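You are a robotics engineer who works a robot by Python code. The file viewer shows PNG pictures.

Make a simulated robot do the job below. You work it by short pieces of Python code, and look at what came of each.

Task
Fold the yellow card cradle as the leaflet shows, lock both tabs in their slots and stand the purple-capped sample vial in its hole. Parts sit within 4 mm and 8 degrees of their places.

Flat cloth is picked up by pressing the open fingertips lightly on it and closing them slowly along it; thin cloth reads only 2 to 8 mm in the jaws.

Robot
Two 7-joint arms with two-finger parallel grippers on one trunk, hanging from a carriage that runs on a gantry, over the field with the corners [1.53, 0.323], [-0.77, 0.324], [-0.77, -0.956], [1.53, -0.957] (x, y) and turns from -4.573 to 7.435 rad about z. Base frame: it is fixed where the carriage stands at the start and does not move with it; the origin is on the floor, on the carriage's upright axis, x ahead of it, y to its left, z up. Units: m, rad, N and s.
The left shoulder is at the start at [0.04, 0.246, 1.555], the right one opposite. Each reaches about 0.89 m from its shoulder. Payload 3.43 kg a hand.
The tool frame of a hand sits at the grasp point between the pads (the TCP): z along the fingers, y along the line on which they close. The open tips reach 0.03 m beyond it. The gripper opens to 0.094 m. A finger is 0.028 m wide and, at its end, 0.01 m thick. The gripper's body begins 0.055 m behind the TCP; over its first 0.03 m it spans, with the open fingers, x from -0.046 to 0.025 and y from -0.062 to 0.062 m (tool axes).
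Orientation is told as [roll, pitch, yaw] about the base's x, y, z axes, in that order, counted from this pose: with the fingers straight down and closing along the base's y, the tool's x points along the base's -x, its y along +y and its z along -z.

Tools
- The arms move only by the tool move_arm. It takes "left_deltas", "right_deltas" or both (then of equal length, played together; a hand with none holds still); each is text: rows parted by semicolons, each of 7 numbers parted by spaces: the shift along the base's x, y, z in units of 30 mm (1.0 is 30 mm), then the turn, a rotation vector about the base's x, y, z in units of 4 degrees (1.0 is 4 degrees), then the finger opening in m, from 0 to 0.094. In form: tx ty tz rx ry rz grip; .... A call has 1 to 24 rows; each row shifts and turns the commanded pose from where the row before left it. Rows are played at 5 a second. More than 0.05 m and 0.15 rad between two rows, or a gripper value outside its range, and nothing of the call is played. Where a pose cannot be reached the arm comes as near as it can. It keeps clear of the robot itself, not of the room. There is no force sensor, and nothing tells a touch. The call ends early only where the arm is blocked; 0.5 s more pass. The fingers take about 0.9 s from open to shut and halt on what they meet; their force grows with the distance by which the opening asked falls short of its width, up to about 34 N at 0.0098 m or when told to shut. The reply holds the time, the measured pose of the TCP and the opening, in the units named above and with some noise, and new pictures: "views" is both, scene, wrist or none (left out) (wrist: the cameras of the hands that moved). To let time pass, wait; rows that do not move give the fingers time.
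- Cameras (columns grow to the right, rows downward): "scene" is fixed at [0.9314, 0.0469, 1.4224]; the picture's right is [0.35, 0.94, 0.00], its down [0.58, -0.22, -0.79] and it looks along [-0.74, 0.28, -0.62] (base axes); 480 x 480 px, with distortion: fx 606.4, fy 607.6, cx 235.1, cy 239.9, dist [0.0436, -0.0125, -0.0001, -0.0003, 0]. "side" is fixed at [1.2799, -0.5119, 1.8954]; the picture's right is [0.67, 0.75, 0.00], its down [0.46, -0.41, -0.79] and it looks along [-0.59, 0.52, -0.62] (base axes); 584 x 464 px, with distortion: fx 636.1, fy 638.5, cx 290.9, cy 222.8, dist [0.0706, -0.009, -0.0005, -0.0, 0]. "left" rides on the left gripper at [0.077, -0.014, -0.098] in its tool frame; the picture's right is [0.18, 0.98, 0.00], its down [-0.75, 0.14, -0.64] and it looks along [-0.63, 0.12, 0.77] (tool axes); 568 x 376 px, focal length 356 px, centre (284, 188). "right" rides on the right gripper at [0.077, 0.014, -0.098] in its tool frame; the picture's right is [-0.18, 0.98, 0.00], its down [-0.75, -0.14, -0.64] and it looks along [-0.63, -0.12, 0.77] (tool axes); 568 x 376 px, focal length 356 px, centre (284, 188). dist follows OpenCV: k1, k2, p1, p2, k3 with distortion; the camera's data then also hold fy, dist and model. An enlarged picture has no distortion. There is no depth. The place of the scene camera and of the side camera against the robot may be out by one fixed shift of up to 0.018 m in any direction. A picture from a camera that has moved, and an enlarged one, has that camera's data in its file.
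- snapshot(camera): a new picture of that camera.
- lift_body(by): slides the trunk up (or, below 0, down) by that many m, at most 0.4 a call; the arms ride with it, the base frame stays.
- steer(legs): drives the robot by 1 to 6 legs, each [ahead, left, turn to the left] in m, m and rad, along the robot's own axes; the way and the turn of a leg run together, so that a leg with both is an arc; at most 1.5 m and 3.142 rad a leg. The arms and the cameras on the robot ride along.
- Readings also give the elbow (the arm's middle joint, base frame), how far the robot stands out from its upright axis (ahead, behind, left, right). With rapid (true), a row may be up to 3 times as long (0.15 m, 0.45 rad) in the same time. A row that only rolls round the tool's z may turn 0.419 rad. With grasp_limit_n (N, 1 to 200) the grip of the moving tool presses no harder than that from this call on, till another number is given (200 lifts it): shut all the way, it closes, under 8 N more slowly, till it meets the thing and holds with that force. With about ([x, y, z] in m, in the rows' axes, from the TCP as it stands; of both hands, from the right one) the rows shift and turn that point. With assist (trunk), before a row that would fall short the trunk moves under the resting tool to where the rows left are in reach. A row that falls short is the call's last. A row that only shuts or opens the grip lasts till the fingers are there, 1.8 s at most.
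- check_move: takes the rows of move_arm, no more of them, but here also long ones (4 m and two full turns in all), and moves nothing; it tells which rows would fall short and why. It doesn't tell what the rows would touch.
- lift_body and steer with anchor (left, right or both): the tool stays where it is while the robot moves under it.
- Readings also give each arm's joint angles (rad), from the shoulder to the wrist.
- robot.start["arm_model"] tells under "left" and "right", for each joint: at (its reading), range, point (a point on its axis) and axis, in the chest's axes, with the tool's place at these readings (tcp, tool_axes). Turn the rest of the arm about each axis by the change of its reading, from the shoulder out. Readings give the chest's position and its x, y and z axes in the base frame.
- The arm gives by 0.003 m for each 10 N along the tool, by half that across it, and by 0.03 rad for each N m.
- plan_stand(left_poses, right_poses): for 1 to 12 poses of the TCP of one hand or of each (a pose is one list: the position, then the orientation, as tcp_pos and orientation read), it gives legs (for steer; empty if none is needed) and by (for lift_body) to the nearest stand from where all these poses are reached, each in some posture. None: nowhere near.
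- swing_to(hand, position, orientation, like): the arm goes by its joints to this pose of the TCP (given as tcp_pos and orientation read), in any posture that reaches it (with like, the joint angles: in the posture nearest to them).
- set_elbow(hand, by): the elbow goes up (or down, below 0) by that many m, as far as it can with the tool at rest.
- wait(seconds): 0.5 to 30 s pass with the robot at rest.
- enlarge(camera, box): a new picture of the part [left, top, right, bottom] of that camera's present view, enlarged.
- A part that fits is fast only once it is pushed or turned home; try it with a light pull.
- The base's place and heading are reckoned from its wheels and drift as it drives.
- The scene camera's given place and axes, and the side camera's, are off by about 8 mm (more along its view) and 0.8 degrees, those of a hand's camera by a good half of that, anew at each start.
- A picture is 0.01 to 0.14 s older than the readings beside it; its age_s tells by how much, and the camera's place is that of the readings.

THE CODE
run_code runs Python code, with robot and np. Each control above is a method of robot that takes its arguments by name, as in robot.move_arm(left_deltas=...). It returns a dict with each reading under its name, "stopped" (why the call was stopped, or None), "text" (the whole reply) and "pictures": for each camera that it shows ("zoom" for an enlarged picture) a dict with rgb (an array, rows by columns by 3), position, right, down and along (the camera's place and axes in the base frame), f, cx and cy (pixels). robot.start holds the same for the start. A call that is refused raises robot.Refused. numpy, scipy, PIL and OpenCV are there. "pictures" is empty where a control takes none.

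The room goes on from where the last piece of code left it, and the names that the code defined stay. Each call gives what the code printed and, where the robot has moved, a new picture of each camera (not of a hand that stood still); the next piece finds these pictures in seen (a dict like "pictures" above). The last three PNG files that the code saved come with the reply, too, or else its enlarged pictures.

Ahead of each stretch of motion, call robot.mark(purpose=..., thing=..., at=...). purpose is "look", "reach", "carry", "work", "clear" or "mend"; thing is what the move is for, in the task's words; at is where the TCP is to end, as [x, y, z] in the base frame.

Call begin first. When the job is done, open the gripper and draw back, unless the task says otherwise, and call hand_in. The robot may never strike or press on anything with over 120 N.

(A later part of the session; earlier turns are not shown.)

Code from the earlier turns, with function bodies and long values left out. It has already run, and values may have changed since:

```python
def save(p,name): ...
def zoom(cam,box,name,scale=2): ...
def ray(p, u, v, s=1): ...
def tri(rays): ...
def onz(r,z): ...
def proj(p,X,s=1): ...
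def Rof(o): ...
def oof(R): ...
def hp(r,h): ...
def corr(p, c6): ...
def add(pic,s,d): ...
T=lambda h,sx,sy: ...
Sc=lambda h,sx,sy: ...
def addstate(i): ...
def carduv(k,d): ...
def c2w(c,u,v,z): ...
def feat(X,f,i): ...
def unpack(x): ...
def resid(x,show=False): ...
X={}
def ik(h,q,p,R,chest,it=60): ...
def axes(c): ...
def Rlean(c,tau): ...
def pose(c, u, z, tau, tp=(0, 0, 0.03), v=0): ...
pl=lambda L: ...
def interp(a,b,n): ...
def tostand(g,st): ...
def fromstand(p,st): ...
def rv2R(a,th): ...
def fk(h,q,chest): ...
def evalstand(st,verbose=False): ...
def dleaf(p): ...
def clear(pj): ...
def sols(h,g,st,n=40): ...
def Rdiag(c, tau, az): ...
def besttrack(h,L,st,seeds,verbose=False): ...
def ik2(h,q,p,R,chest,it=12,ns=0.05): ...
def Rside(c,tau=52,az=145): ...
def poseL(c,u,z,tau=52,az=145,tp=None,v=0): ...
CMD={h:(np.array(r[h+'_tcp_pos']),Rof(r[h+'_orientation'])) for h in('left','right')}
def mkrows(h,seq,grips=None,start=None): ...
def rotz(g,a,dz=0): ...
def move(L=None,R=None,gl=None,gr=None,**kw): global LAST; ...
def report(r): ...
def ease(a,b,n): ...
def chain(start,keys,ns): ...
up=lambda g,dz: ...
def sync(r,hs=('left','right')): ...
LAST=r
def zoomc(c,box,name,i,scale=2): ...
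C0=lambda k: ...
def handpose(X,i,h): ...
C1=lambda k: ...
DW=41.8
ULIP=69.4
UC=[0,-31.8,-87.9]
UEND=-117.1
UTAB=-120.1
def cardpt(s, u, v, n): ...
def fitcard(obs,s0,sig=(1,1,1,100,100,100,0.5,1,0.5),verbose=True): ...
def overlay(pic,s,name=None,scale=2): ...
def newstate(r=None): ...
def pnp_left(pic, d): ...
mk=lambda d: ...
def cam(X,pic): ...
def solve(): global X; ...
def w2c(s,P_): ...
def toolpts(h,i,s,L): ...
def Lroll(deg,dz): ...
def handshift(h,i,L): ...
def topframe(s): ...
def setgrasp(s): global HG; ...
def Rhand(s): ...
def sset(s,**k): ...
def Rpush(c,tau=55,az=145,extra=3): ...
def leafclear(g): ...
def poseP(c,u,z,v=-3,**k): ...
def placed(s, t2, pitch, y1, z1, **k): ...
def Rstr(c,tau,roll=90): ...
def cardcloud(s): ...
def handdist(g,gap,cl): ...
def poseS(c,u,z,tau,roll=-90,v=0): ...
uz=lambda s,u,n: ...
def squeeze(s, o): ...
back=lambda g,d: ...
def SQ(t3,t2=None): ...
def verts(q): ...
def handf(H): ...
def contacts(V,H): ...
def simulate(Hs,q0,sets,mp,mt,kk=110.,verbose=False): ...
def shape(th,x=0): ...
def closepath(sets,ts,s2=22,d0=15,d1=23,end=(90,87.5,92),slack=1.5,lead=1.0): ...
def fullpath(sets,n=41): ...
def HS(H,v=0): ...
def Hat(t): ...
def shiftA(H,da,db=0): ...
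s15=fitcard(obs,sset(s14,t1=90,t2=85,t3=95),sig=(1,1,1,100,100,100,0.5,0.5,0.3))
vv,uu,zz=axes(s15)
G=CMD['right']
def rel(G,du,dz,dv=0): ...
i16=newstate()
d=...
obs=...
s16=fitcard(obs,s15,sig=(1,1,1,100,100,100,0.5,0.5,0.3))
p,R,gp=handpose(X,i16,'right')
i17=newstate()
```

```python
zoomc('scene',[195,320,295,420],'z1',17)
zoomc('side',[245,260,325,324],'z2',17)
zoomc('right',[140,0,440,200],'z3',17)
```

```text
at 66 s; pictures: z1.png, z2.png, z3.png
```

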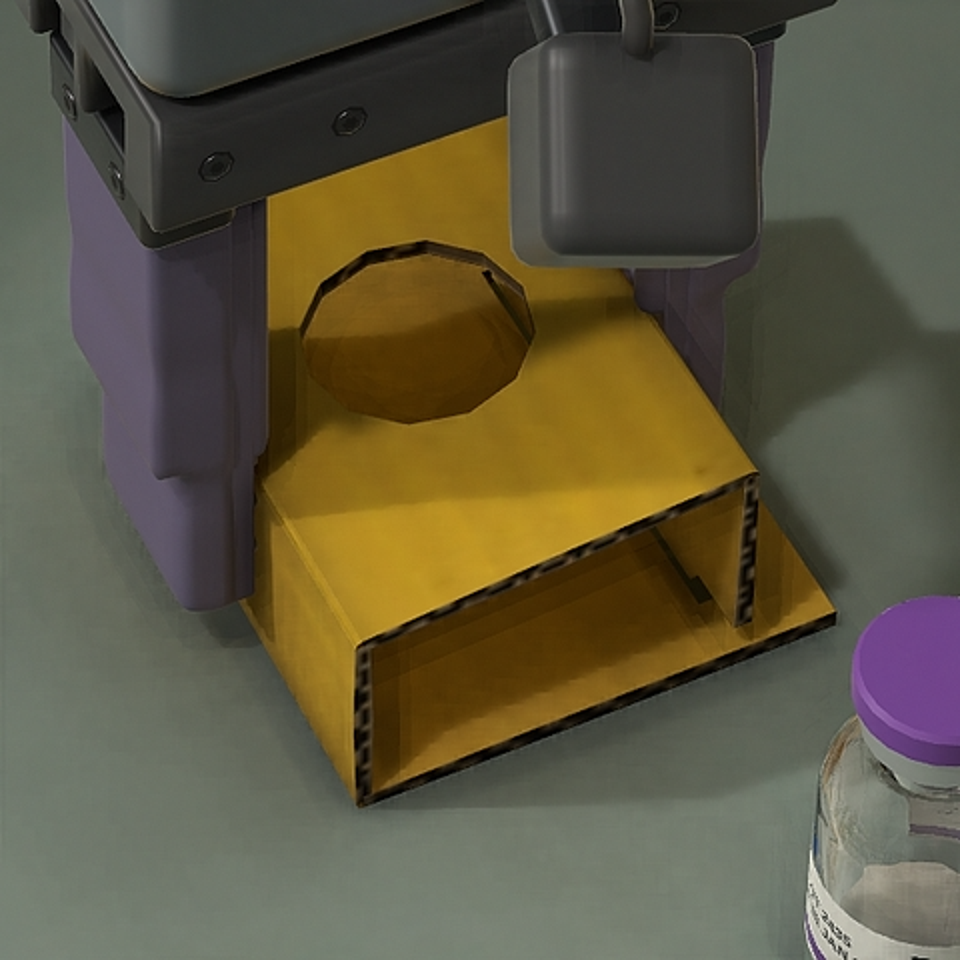

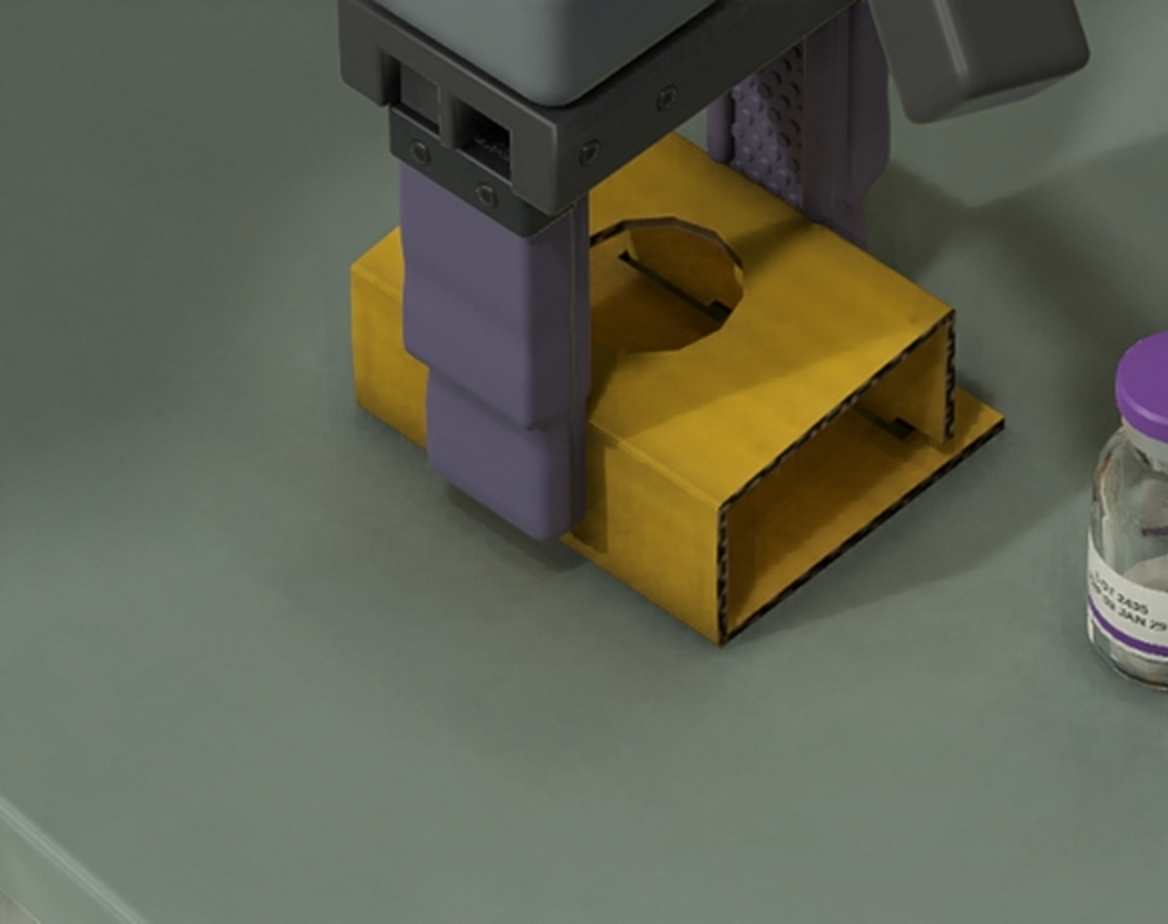

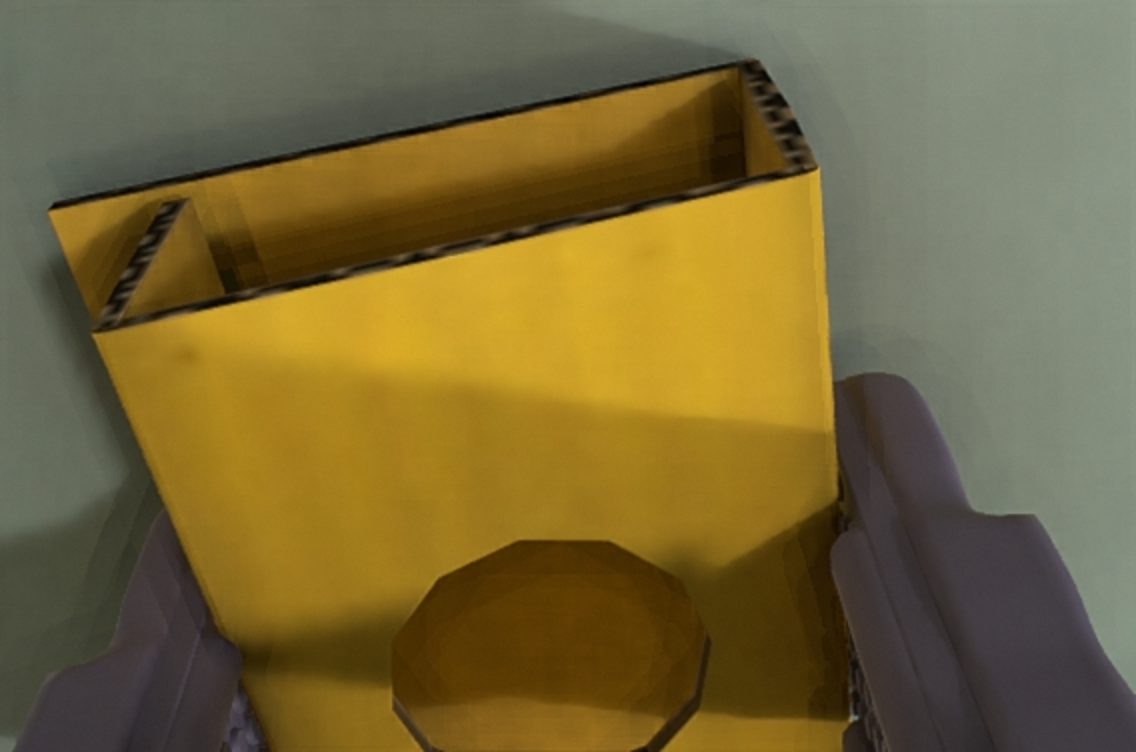

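```python
obs=[('z1',(ULIP,DW,1),(836,612)),('z1',(ULIP,DW,-1),(835,625)),('z1',(UEND,DW,1),(735,627)),('z1',(UEND,DW,-1),(752,622)),
('z1',(UC[2]+.01,DW,-1),(750,473)),('z1',(UC[1]-.01,DW,-1),(364,641)),('z1',(0,DW,-1),(364,806)),
('z2',(ULIP,DW,1),(1004,419)),('z2',(UEND,DW,1),(944,445)),('z2',(UC[2]+.01,DW,-1),(950,309)),('z2',(UC[1]-.01,DW,-1),(724,505)),('z2',(0,DW,-1),(724,645)),
('z3',(ULIP,DW,1),(50,209)),('z3',(UEND,DW,1),(190,198)),('z3',(UEND,DW,-1),(166,202)),('z3',(UC[2]+.01,DW,-1),(102,331)),('z3',(UC[1]-.01,DW,-1),(809,169))]
s17=fitcard(obs,s16)
print('tab',w2c(s17,cardpt(s17,UTAB,20,0)))
overlay('z1',s17);overlay('z2',s17);overlay('z3',s17)
```

```text
card [ 0.433   0.2092  0.0843 88.6111 87.3687 93.9791  0.7313 -0.1885 -0.785 ] 
  +- [0.0006 0.0005 0.0078 1.1397 1.1028 1.178  0.4924 0.6044 0.4794]
  res [[0, 1], [0, 2], [-1, 2], [2, -1], [4, 0], [-2, -1], [3, 3], [1, -1], [0, 0], [4, 1], [0, -3], [2, 3], [4, 6], [5, 3], [-1, 5], [3, 4], [10, 8]]
tab [55.1978 20.0663  5.4338]
at 66 s; pictures: z1o.png, z2o.png, z3o.png
```

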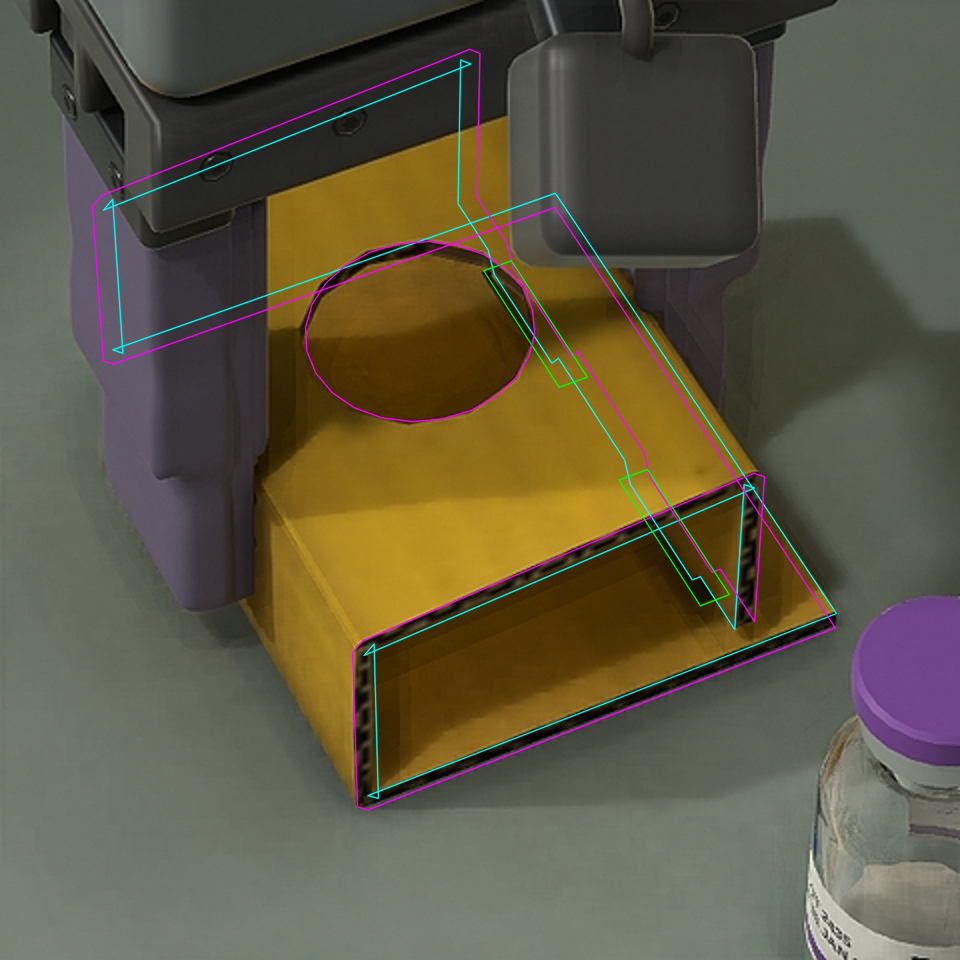

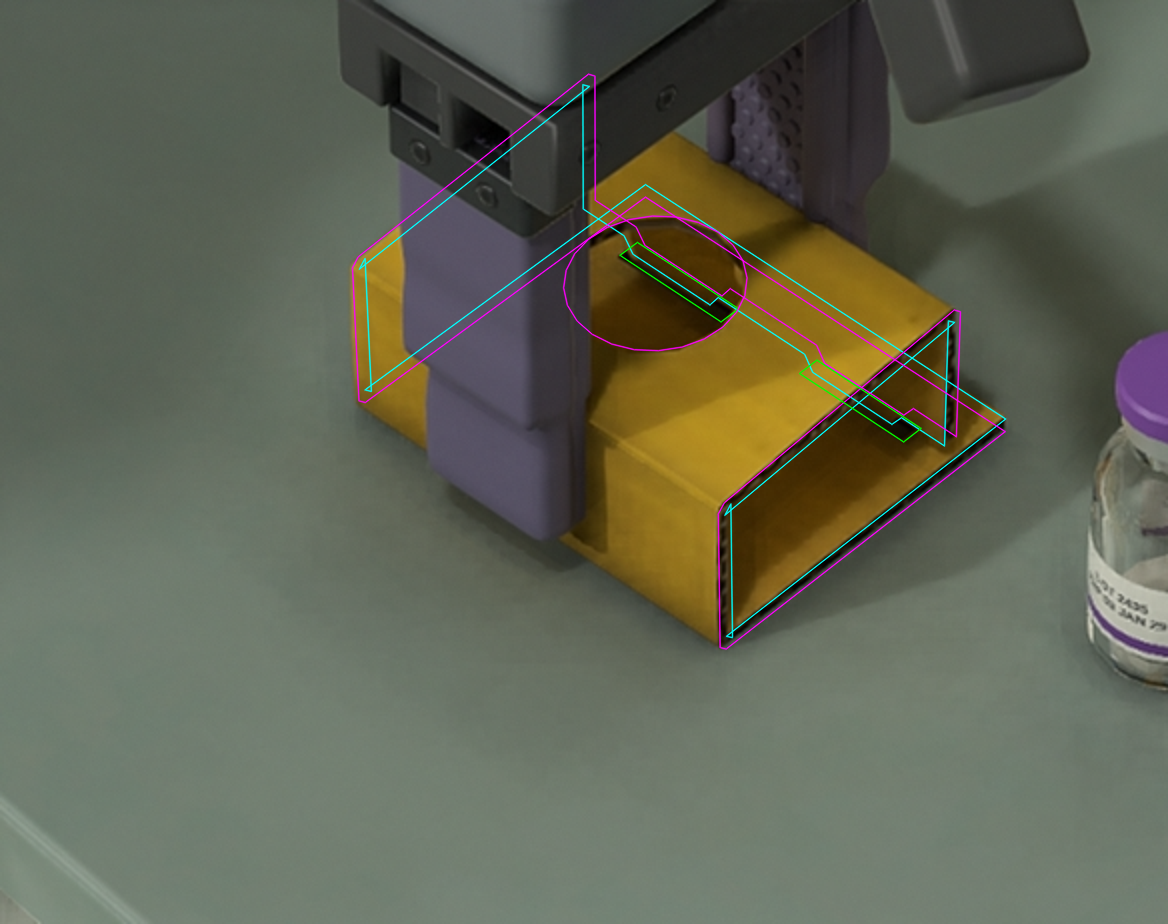

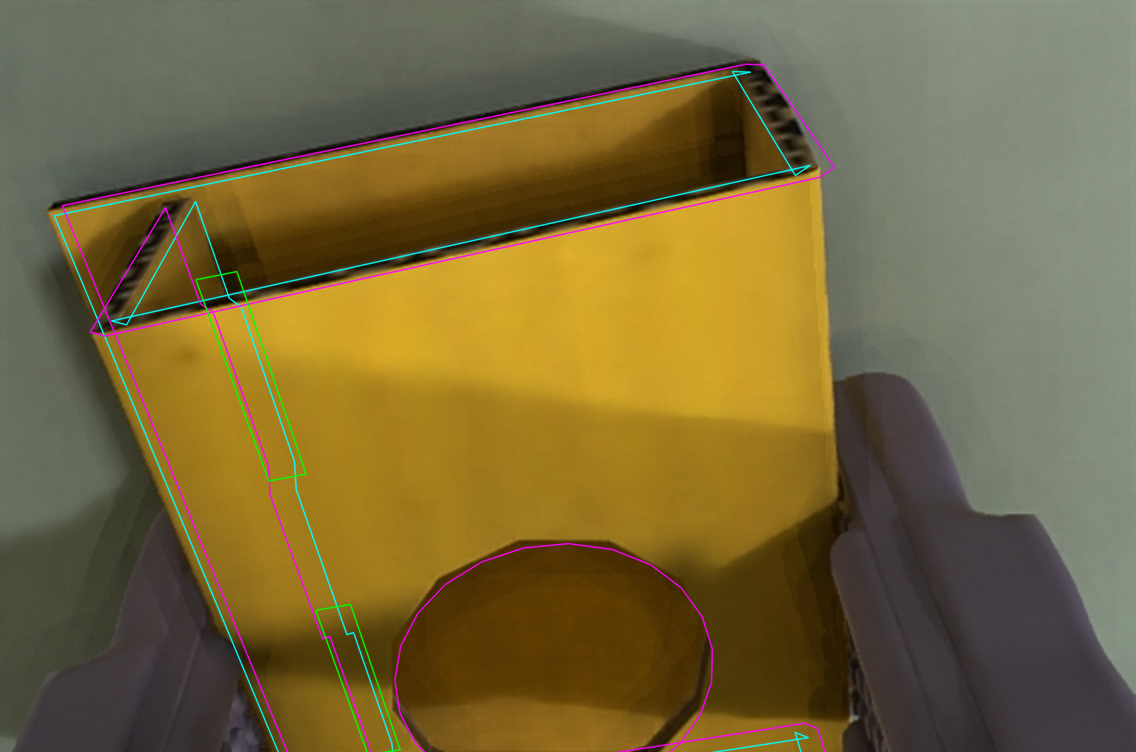

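```python
g=rel(G,2.7,-10.5)
robot.mark(purpose="work",thing="both tabs into their slots",at=[round(float(x),4) for x in g[0]])
r=move(R=[rel(G,2.6,-7),rel(G,2.7,-8.3),rel(G,2.7,-9.5),g])
i18=newstate()
zoomc('scene',[195,320,295,420],'a1',i18)
zoomc('side',[245,260,325,324],'a2',i18)
zoomc('right',[140,0,440,200],'a3',i18)
```

```text
t 66.8 stopped None {"right joints allow a turn about the tool's z of": [3.142, -3.491]}
left [0.3068 0.2903 0.9196] err mm [ 3.5  1.2 -0.6] rot [-0.002 -0.008 -0.003] grip 0.0 q [-0.024, 0.705, -0.347, 2.182, -0.819, -0.429, -0.4] elb [-0.1673, 0.4313, 1.0051]
right [0.4295 0.2366 0.8378] err mm [-1.4 -0.   4.4] rot [-0.006  0.    -0.004] grip 0.0587 q [1.571, -0.003, -2.168, 1.311, -0.997, 0.147, 0.215] elb [0.4367, -0.006, 1.2543]
at 67 s; pictures: scene, right, side, a1.png, a2.png, a3.png
```

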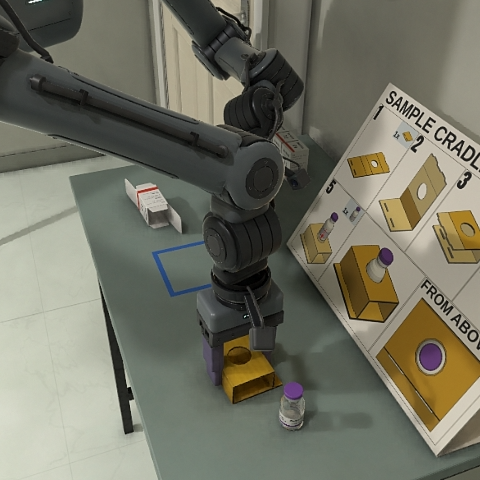

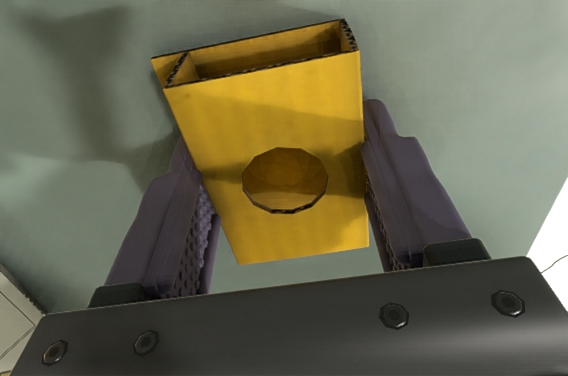

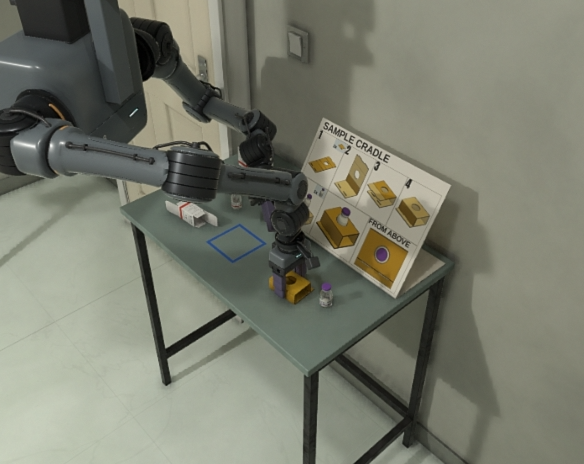

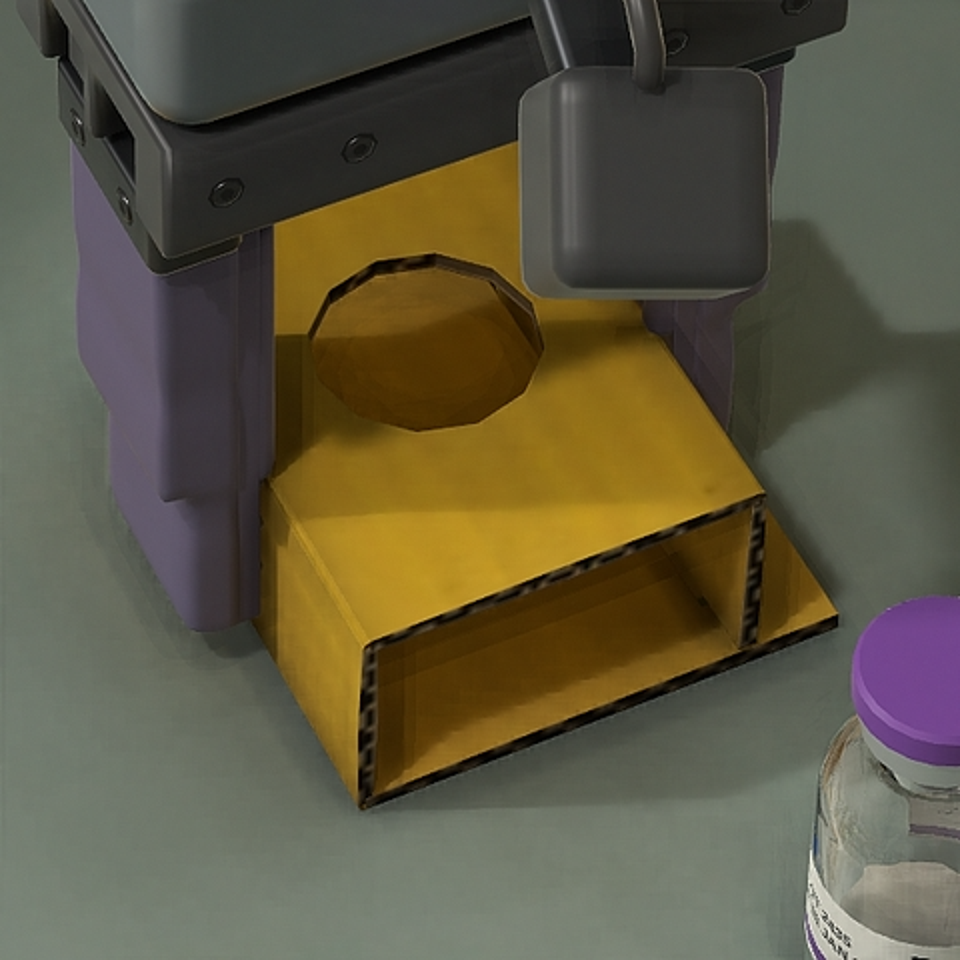

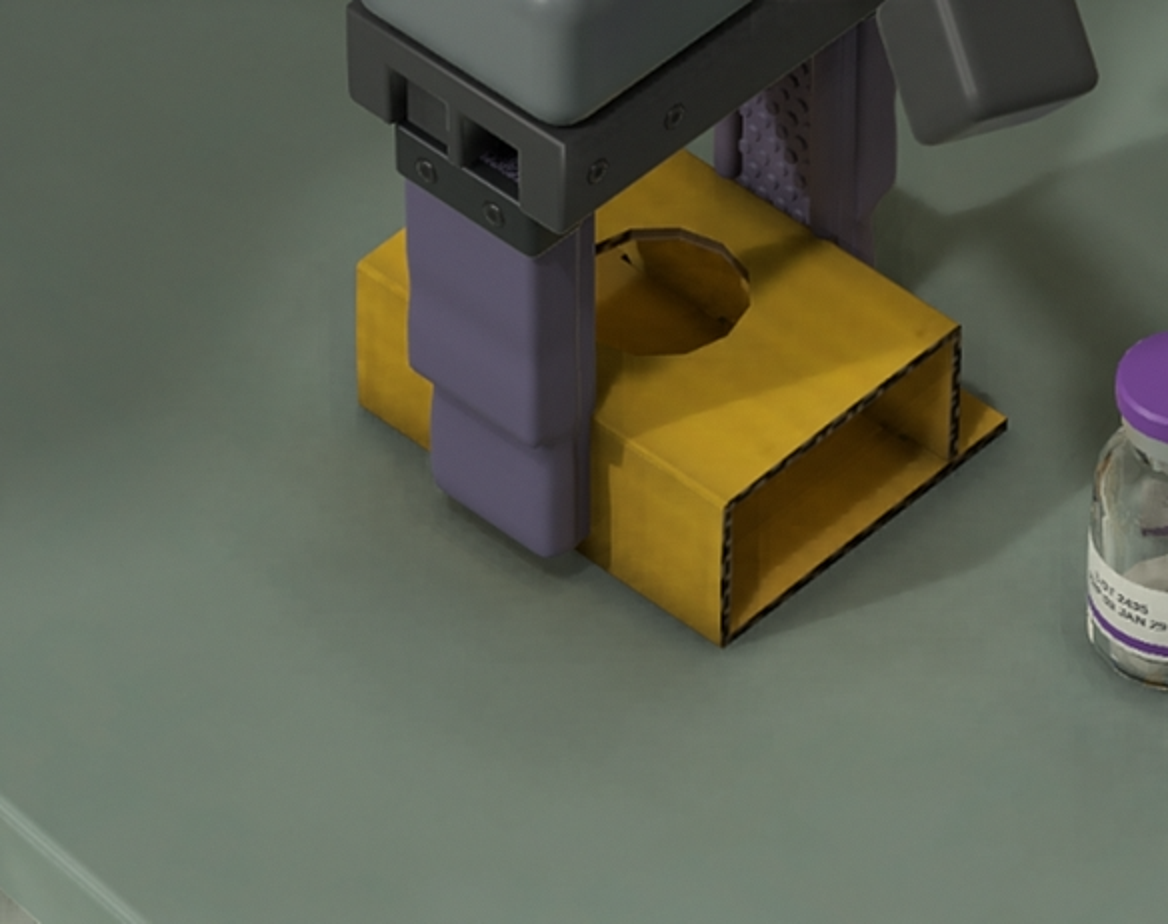

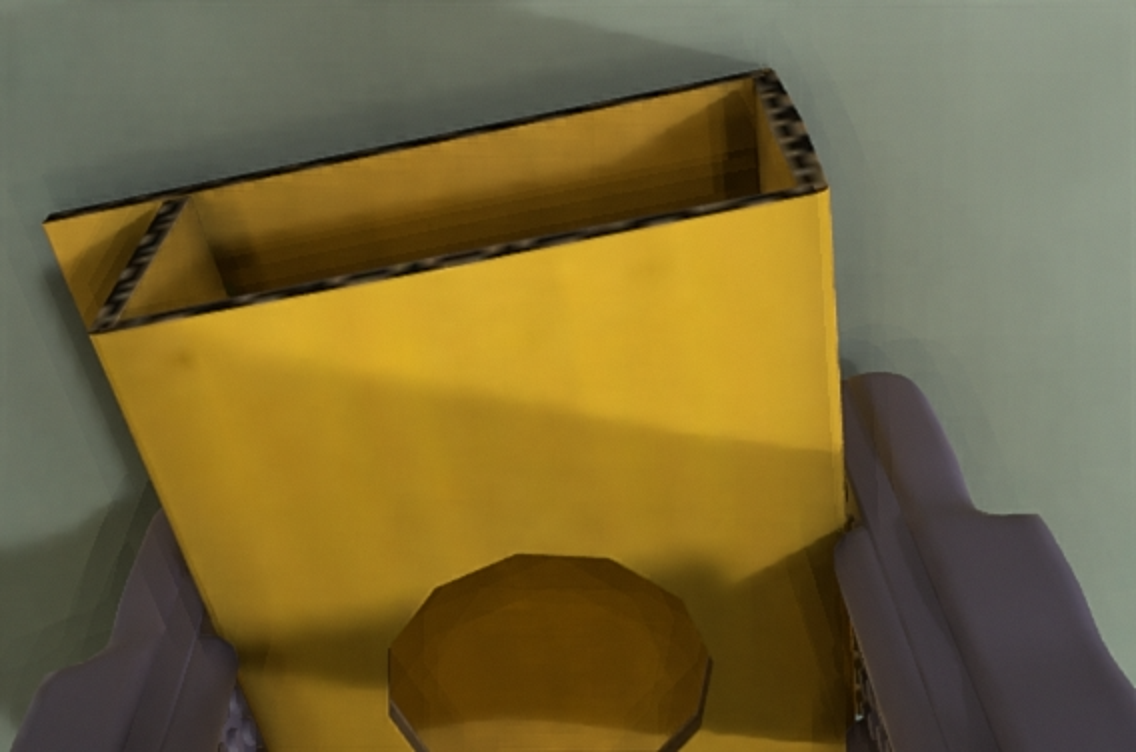

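```python
obs=[('a1',(ULIP,DW,1),(838,614)),('a1',(ULIP,DW,-1),(837,627)),('a1',(UEND,DW,1),(739,648)),('a1',(UEND,DW,-1),(757,642)),
('a1',(UC[2]+.01,DW,-1),(756,495)),('a1',(UC[1]-.01,DW,-1),(372,641)),('a1',(0,DW,-1),(366,808)),
('a2',(ULIP,DW,1),(1007,420)),('a2',(UEND,DW,1),(948,462)),('a2',(UC[2]+.01,DW,-1),(955,328)),('a2',(UC[1]-.01,DW,-1),(729,502)),('a2',(0,DW,-1),(725,646)),
('a3',(ULIP,DW,1),(45,222)),('a3',(UEND,DW,1),(189,197)),('a3',(UEND,DW,-1),(164,202)),('a3',(UC[2]+.01,DW,-1),(100,333)),('a3',(UC[1]-.01,DW,-1),(817,191))]
s18=fitcard(obs,s17)
print('tab',w2c(s18,cardpt(s18,UTAB,20,0)),'shoulder',w2c(s18,cardpt(s18,UEND,42,0)),'base top',w2c(s18,cardpt(s18,55.7,42,1)))
zoomc('scene',[255,365,290,400],'a4',i18)
zoomc('side',[280,270,320,302],'a5',i18)
```

```text
card [ 0.4328  0.2094  0.0852 88.8888 91.6098 88.9392  0.4881 -0.0034 -1.0375] 
  +- [0.0005 0.0004 0.0072 0.8768 0.8357 1.0752 0.4449 0.5168 0.3979]
  res [[-1, -1], [-2, 0], [-2, 1], [0, -1], [1, 0], [-5, -2], [2, 1], [-2, -1], [-3, 1], [1, 0], [-3, -1], [1, 2], [-7, 1], [-4, -3], [-9, -2], [-6, -6], [-1, -2]]
tab [55.7971 20.0077  0.7324] shoulder [55.7675 42.0584  3.3334] base top [55.6998 42.0474  2.7262]
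at 67 s; pictures: a4.png, a5.png
```

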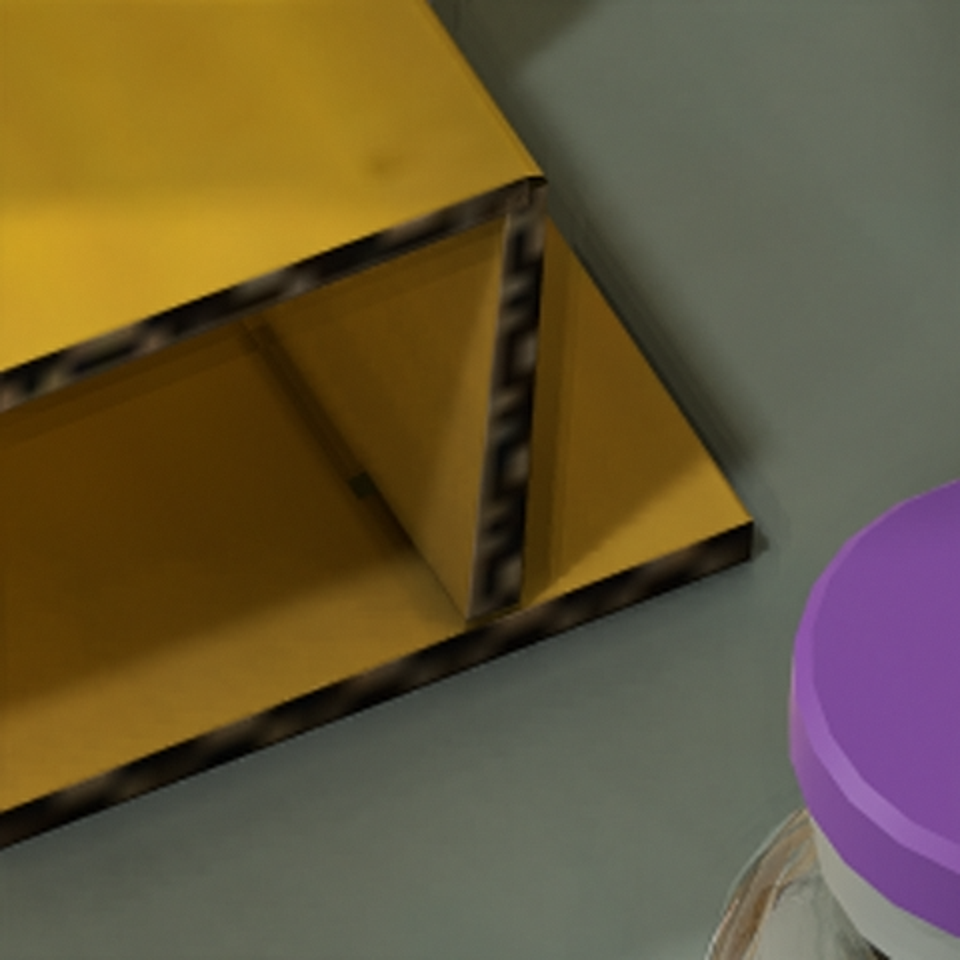

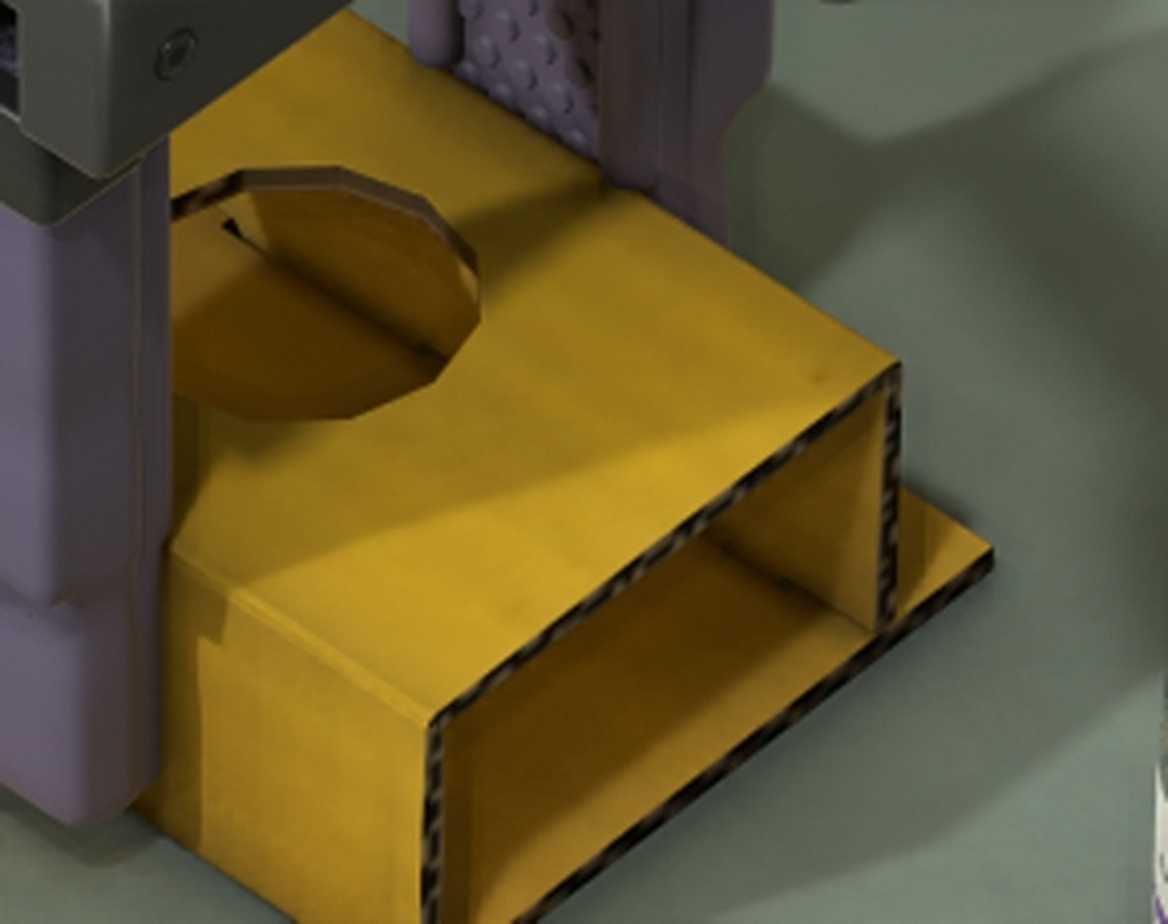

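```python
g=rel(G,2.7,-14.5)
robot.mark(purpose="work",thing="both tabs home in their slots",at=[round(float(x),4) for x in rel(G,2.7,-7)[0]])
r=move(R=[rel(G,2.7,-11),rel(G,2.7,-12.2),rel(G,2.7,-13.4),g],grasp_limit_n=12)
i19=newstate()
zoomc('scene',[255,365,290,400],'b4',i19)
zoomc('side',[280,270,320,302],'b5',i19)
zoomc('right',[140,0,440,200],'b3',i19)
```

```text
t 67.8 stopped None {"right joints allow a turn about the tool's z of": [3.142, -3.491]}
left [0.3068 0.2898 0.9194] err mm [ 3.5  0.7 -0.8] rot [-0.002 -0.008 -0.003] grip 0.0 q [-0.024, 0.705, -0.347, 2.182, -0.819, -0.429, -0.4] elb [-0.1673, 0.4313, 1.0051]
right [0.4296 0.2371 0.8373] err mm [-1.3  0.5  7.9] rot [-0.013 -0.005 -0.002] grip 0.0588 q [1.569, -0.01, -2.169, 1.304, -1.002, 0.147, 0.215] elb [0.4345, -0.0059, 1.251]
at 68 s; pictures: scene, side, b4.png, b5.png, b3.png
```

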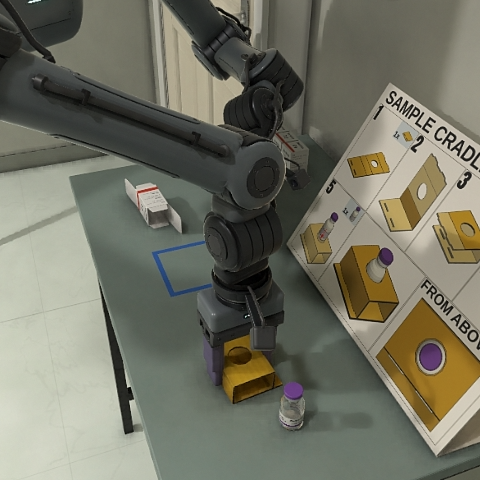

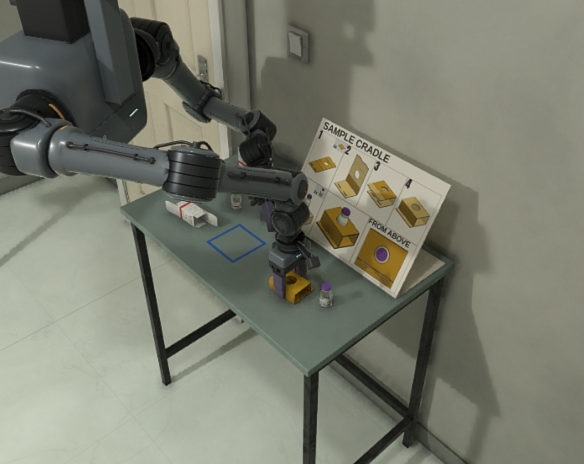

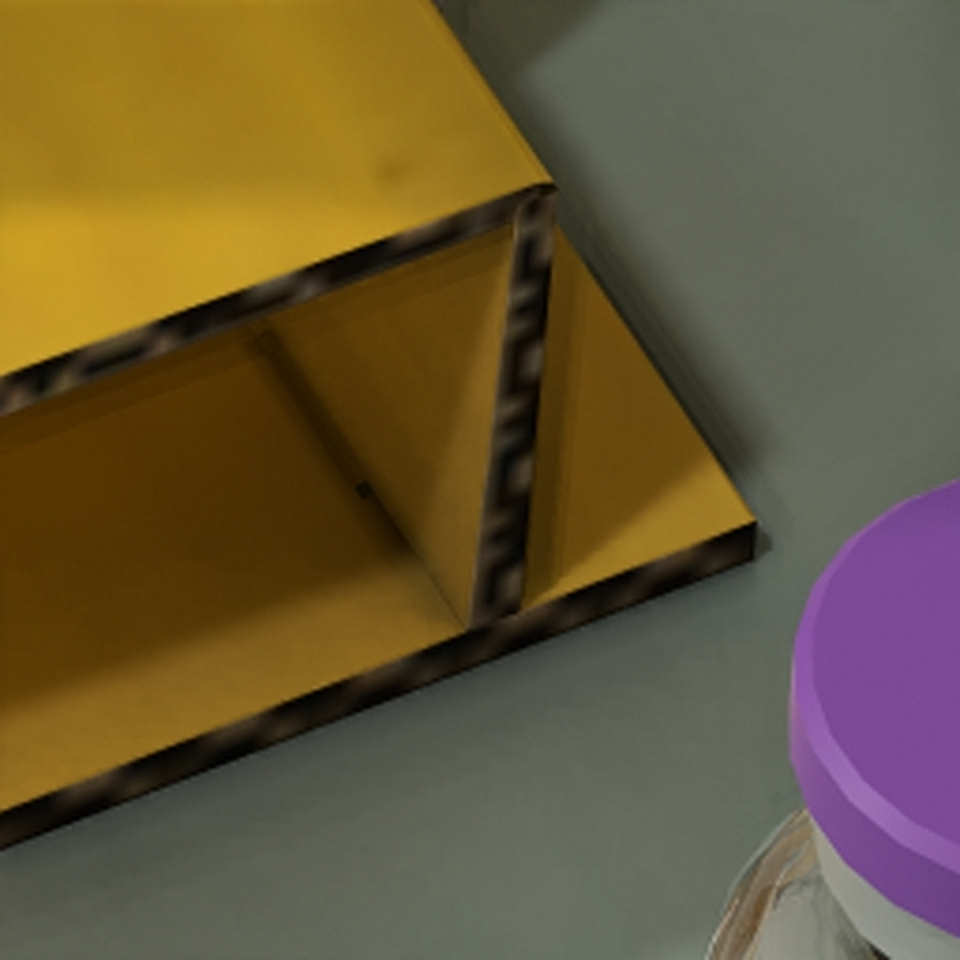

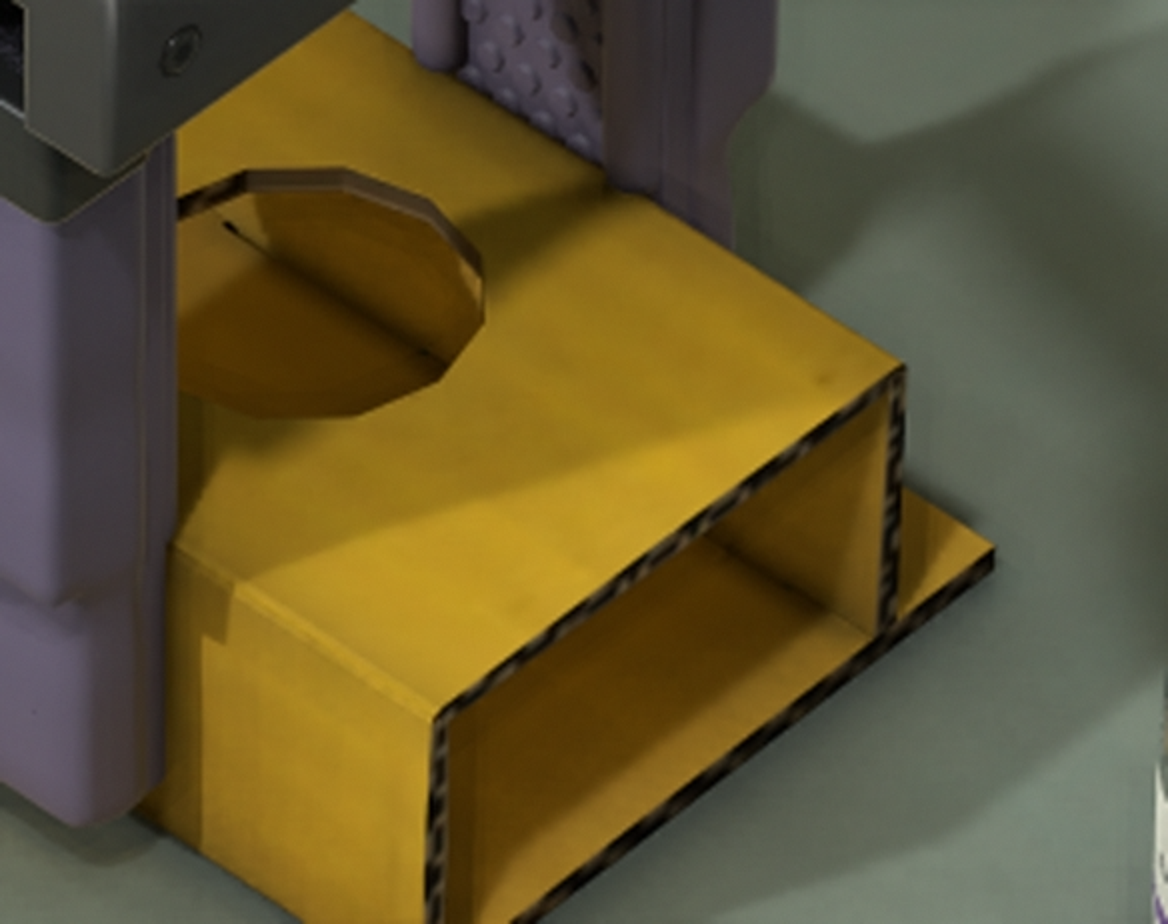

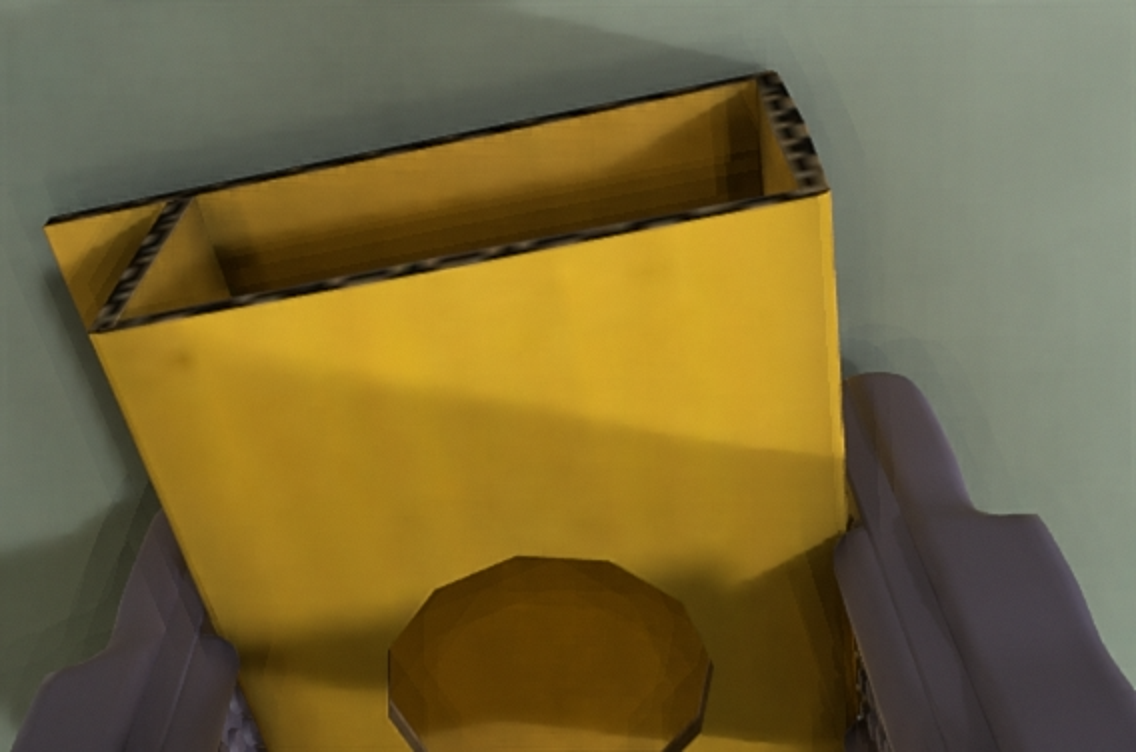

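```python
g=rel(G,2.7,-6.5)
robot.mark(purpose="clear",thing="yellow card cradle",at=[round(float(x),4) for x in g[0]])
r=move(R=[rel(G,2.7,-11),rel(G,2.7,-8),rel(G,2.7,-7.5),rel(G,2.7,-7),g],gr=[0.0555,0.0555,0.062,0.066,0.070])
i20=newstate()
zoomc('scene',[195,320,295,420],'c1',i20)
zoomc('side',[245,260,325,324],'c2',i20)
zoomc('scene',[255,365,290,400],'c4',i20)
```

```text
t 69.9 stopped None {"right joints allow a turn about the tool's z of": [3.142, -3.491]}
left [0.3061 0.29   0.9196] err mm [ 2.8  0.9 -0.6] rot [-0.001 -0.006 -0.004] grip 0.0 q [-0.021, 0.707, -0.344, 2.189, -0.827, -0.431, -0.387] elb [-0.1691, 0.4331, 1.0015]
right [0.4295 0.2374 0.8374] err mm [-1.4  0.8  0. ] rot [ 0.001  0.001 -0.   ] grip 0.0705 q [1.585, -0.002, -2.178, 1.326, -0.979, 0.15, 0.223] elb [0.4392, -0.0062, 1.2568]
at 70 s; pictures: scene, right, side, c1.png, c2.png, c4.png
```

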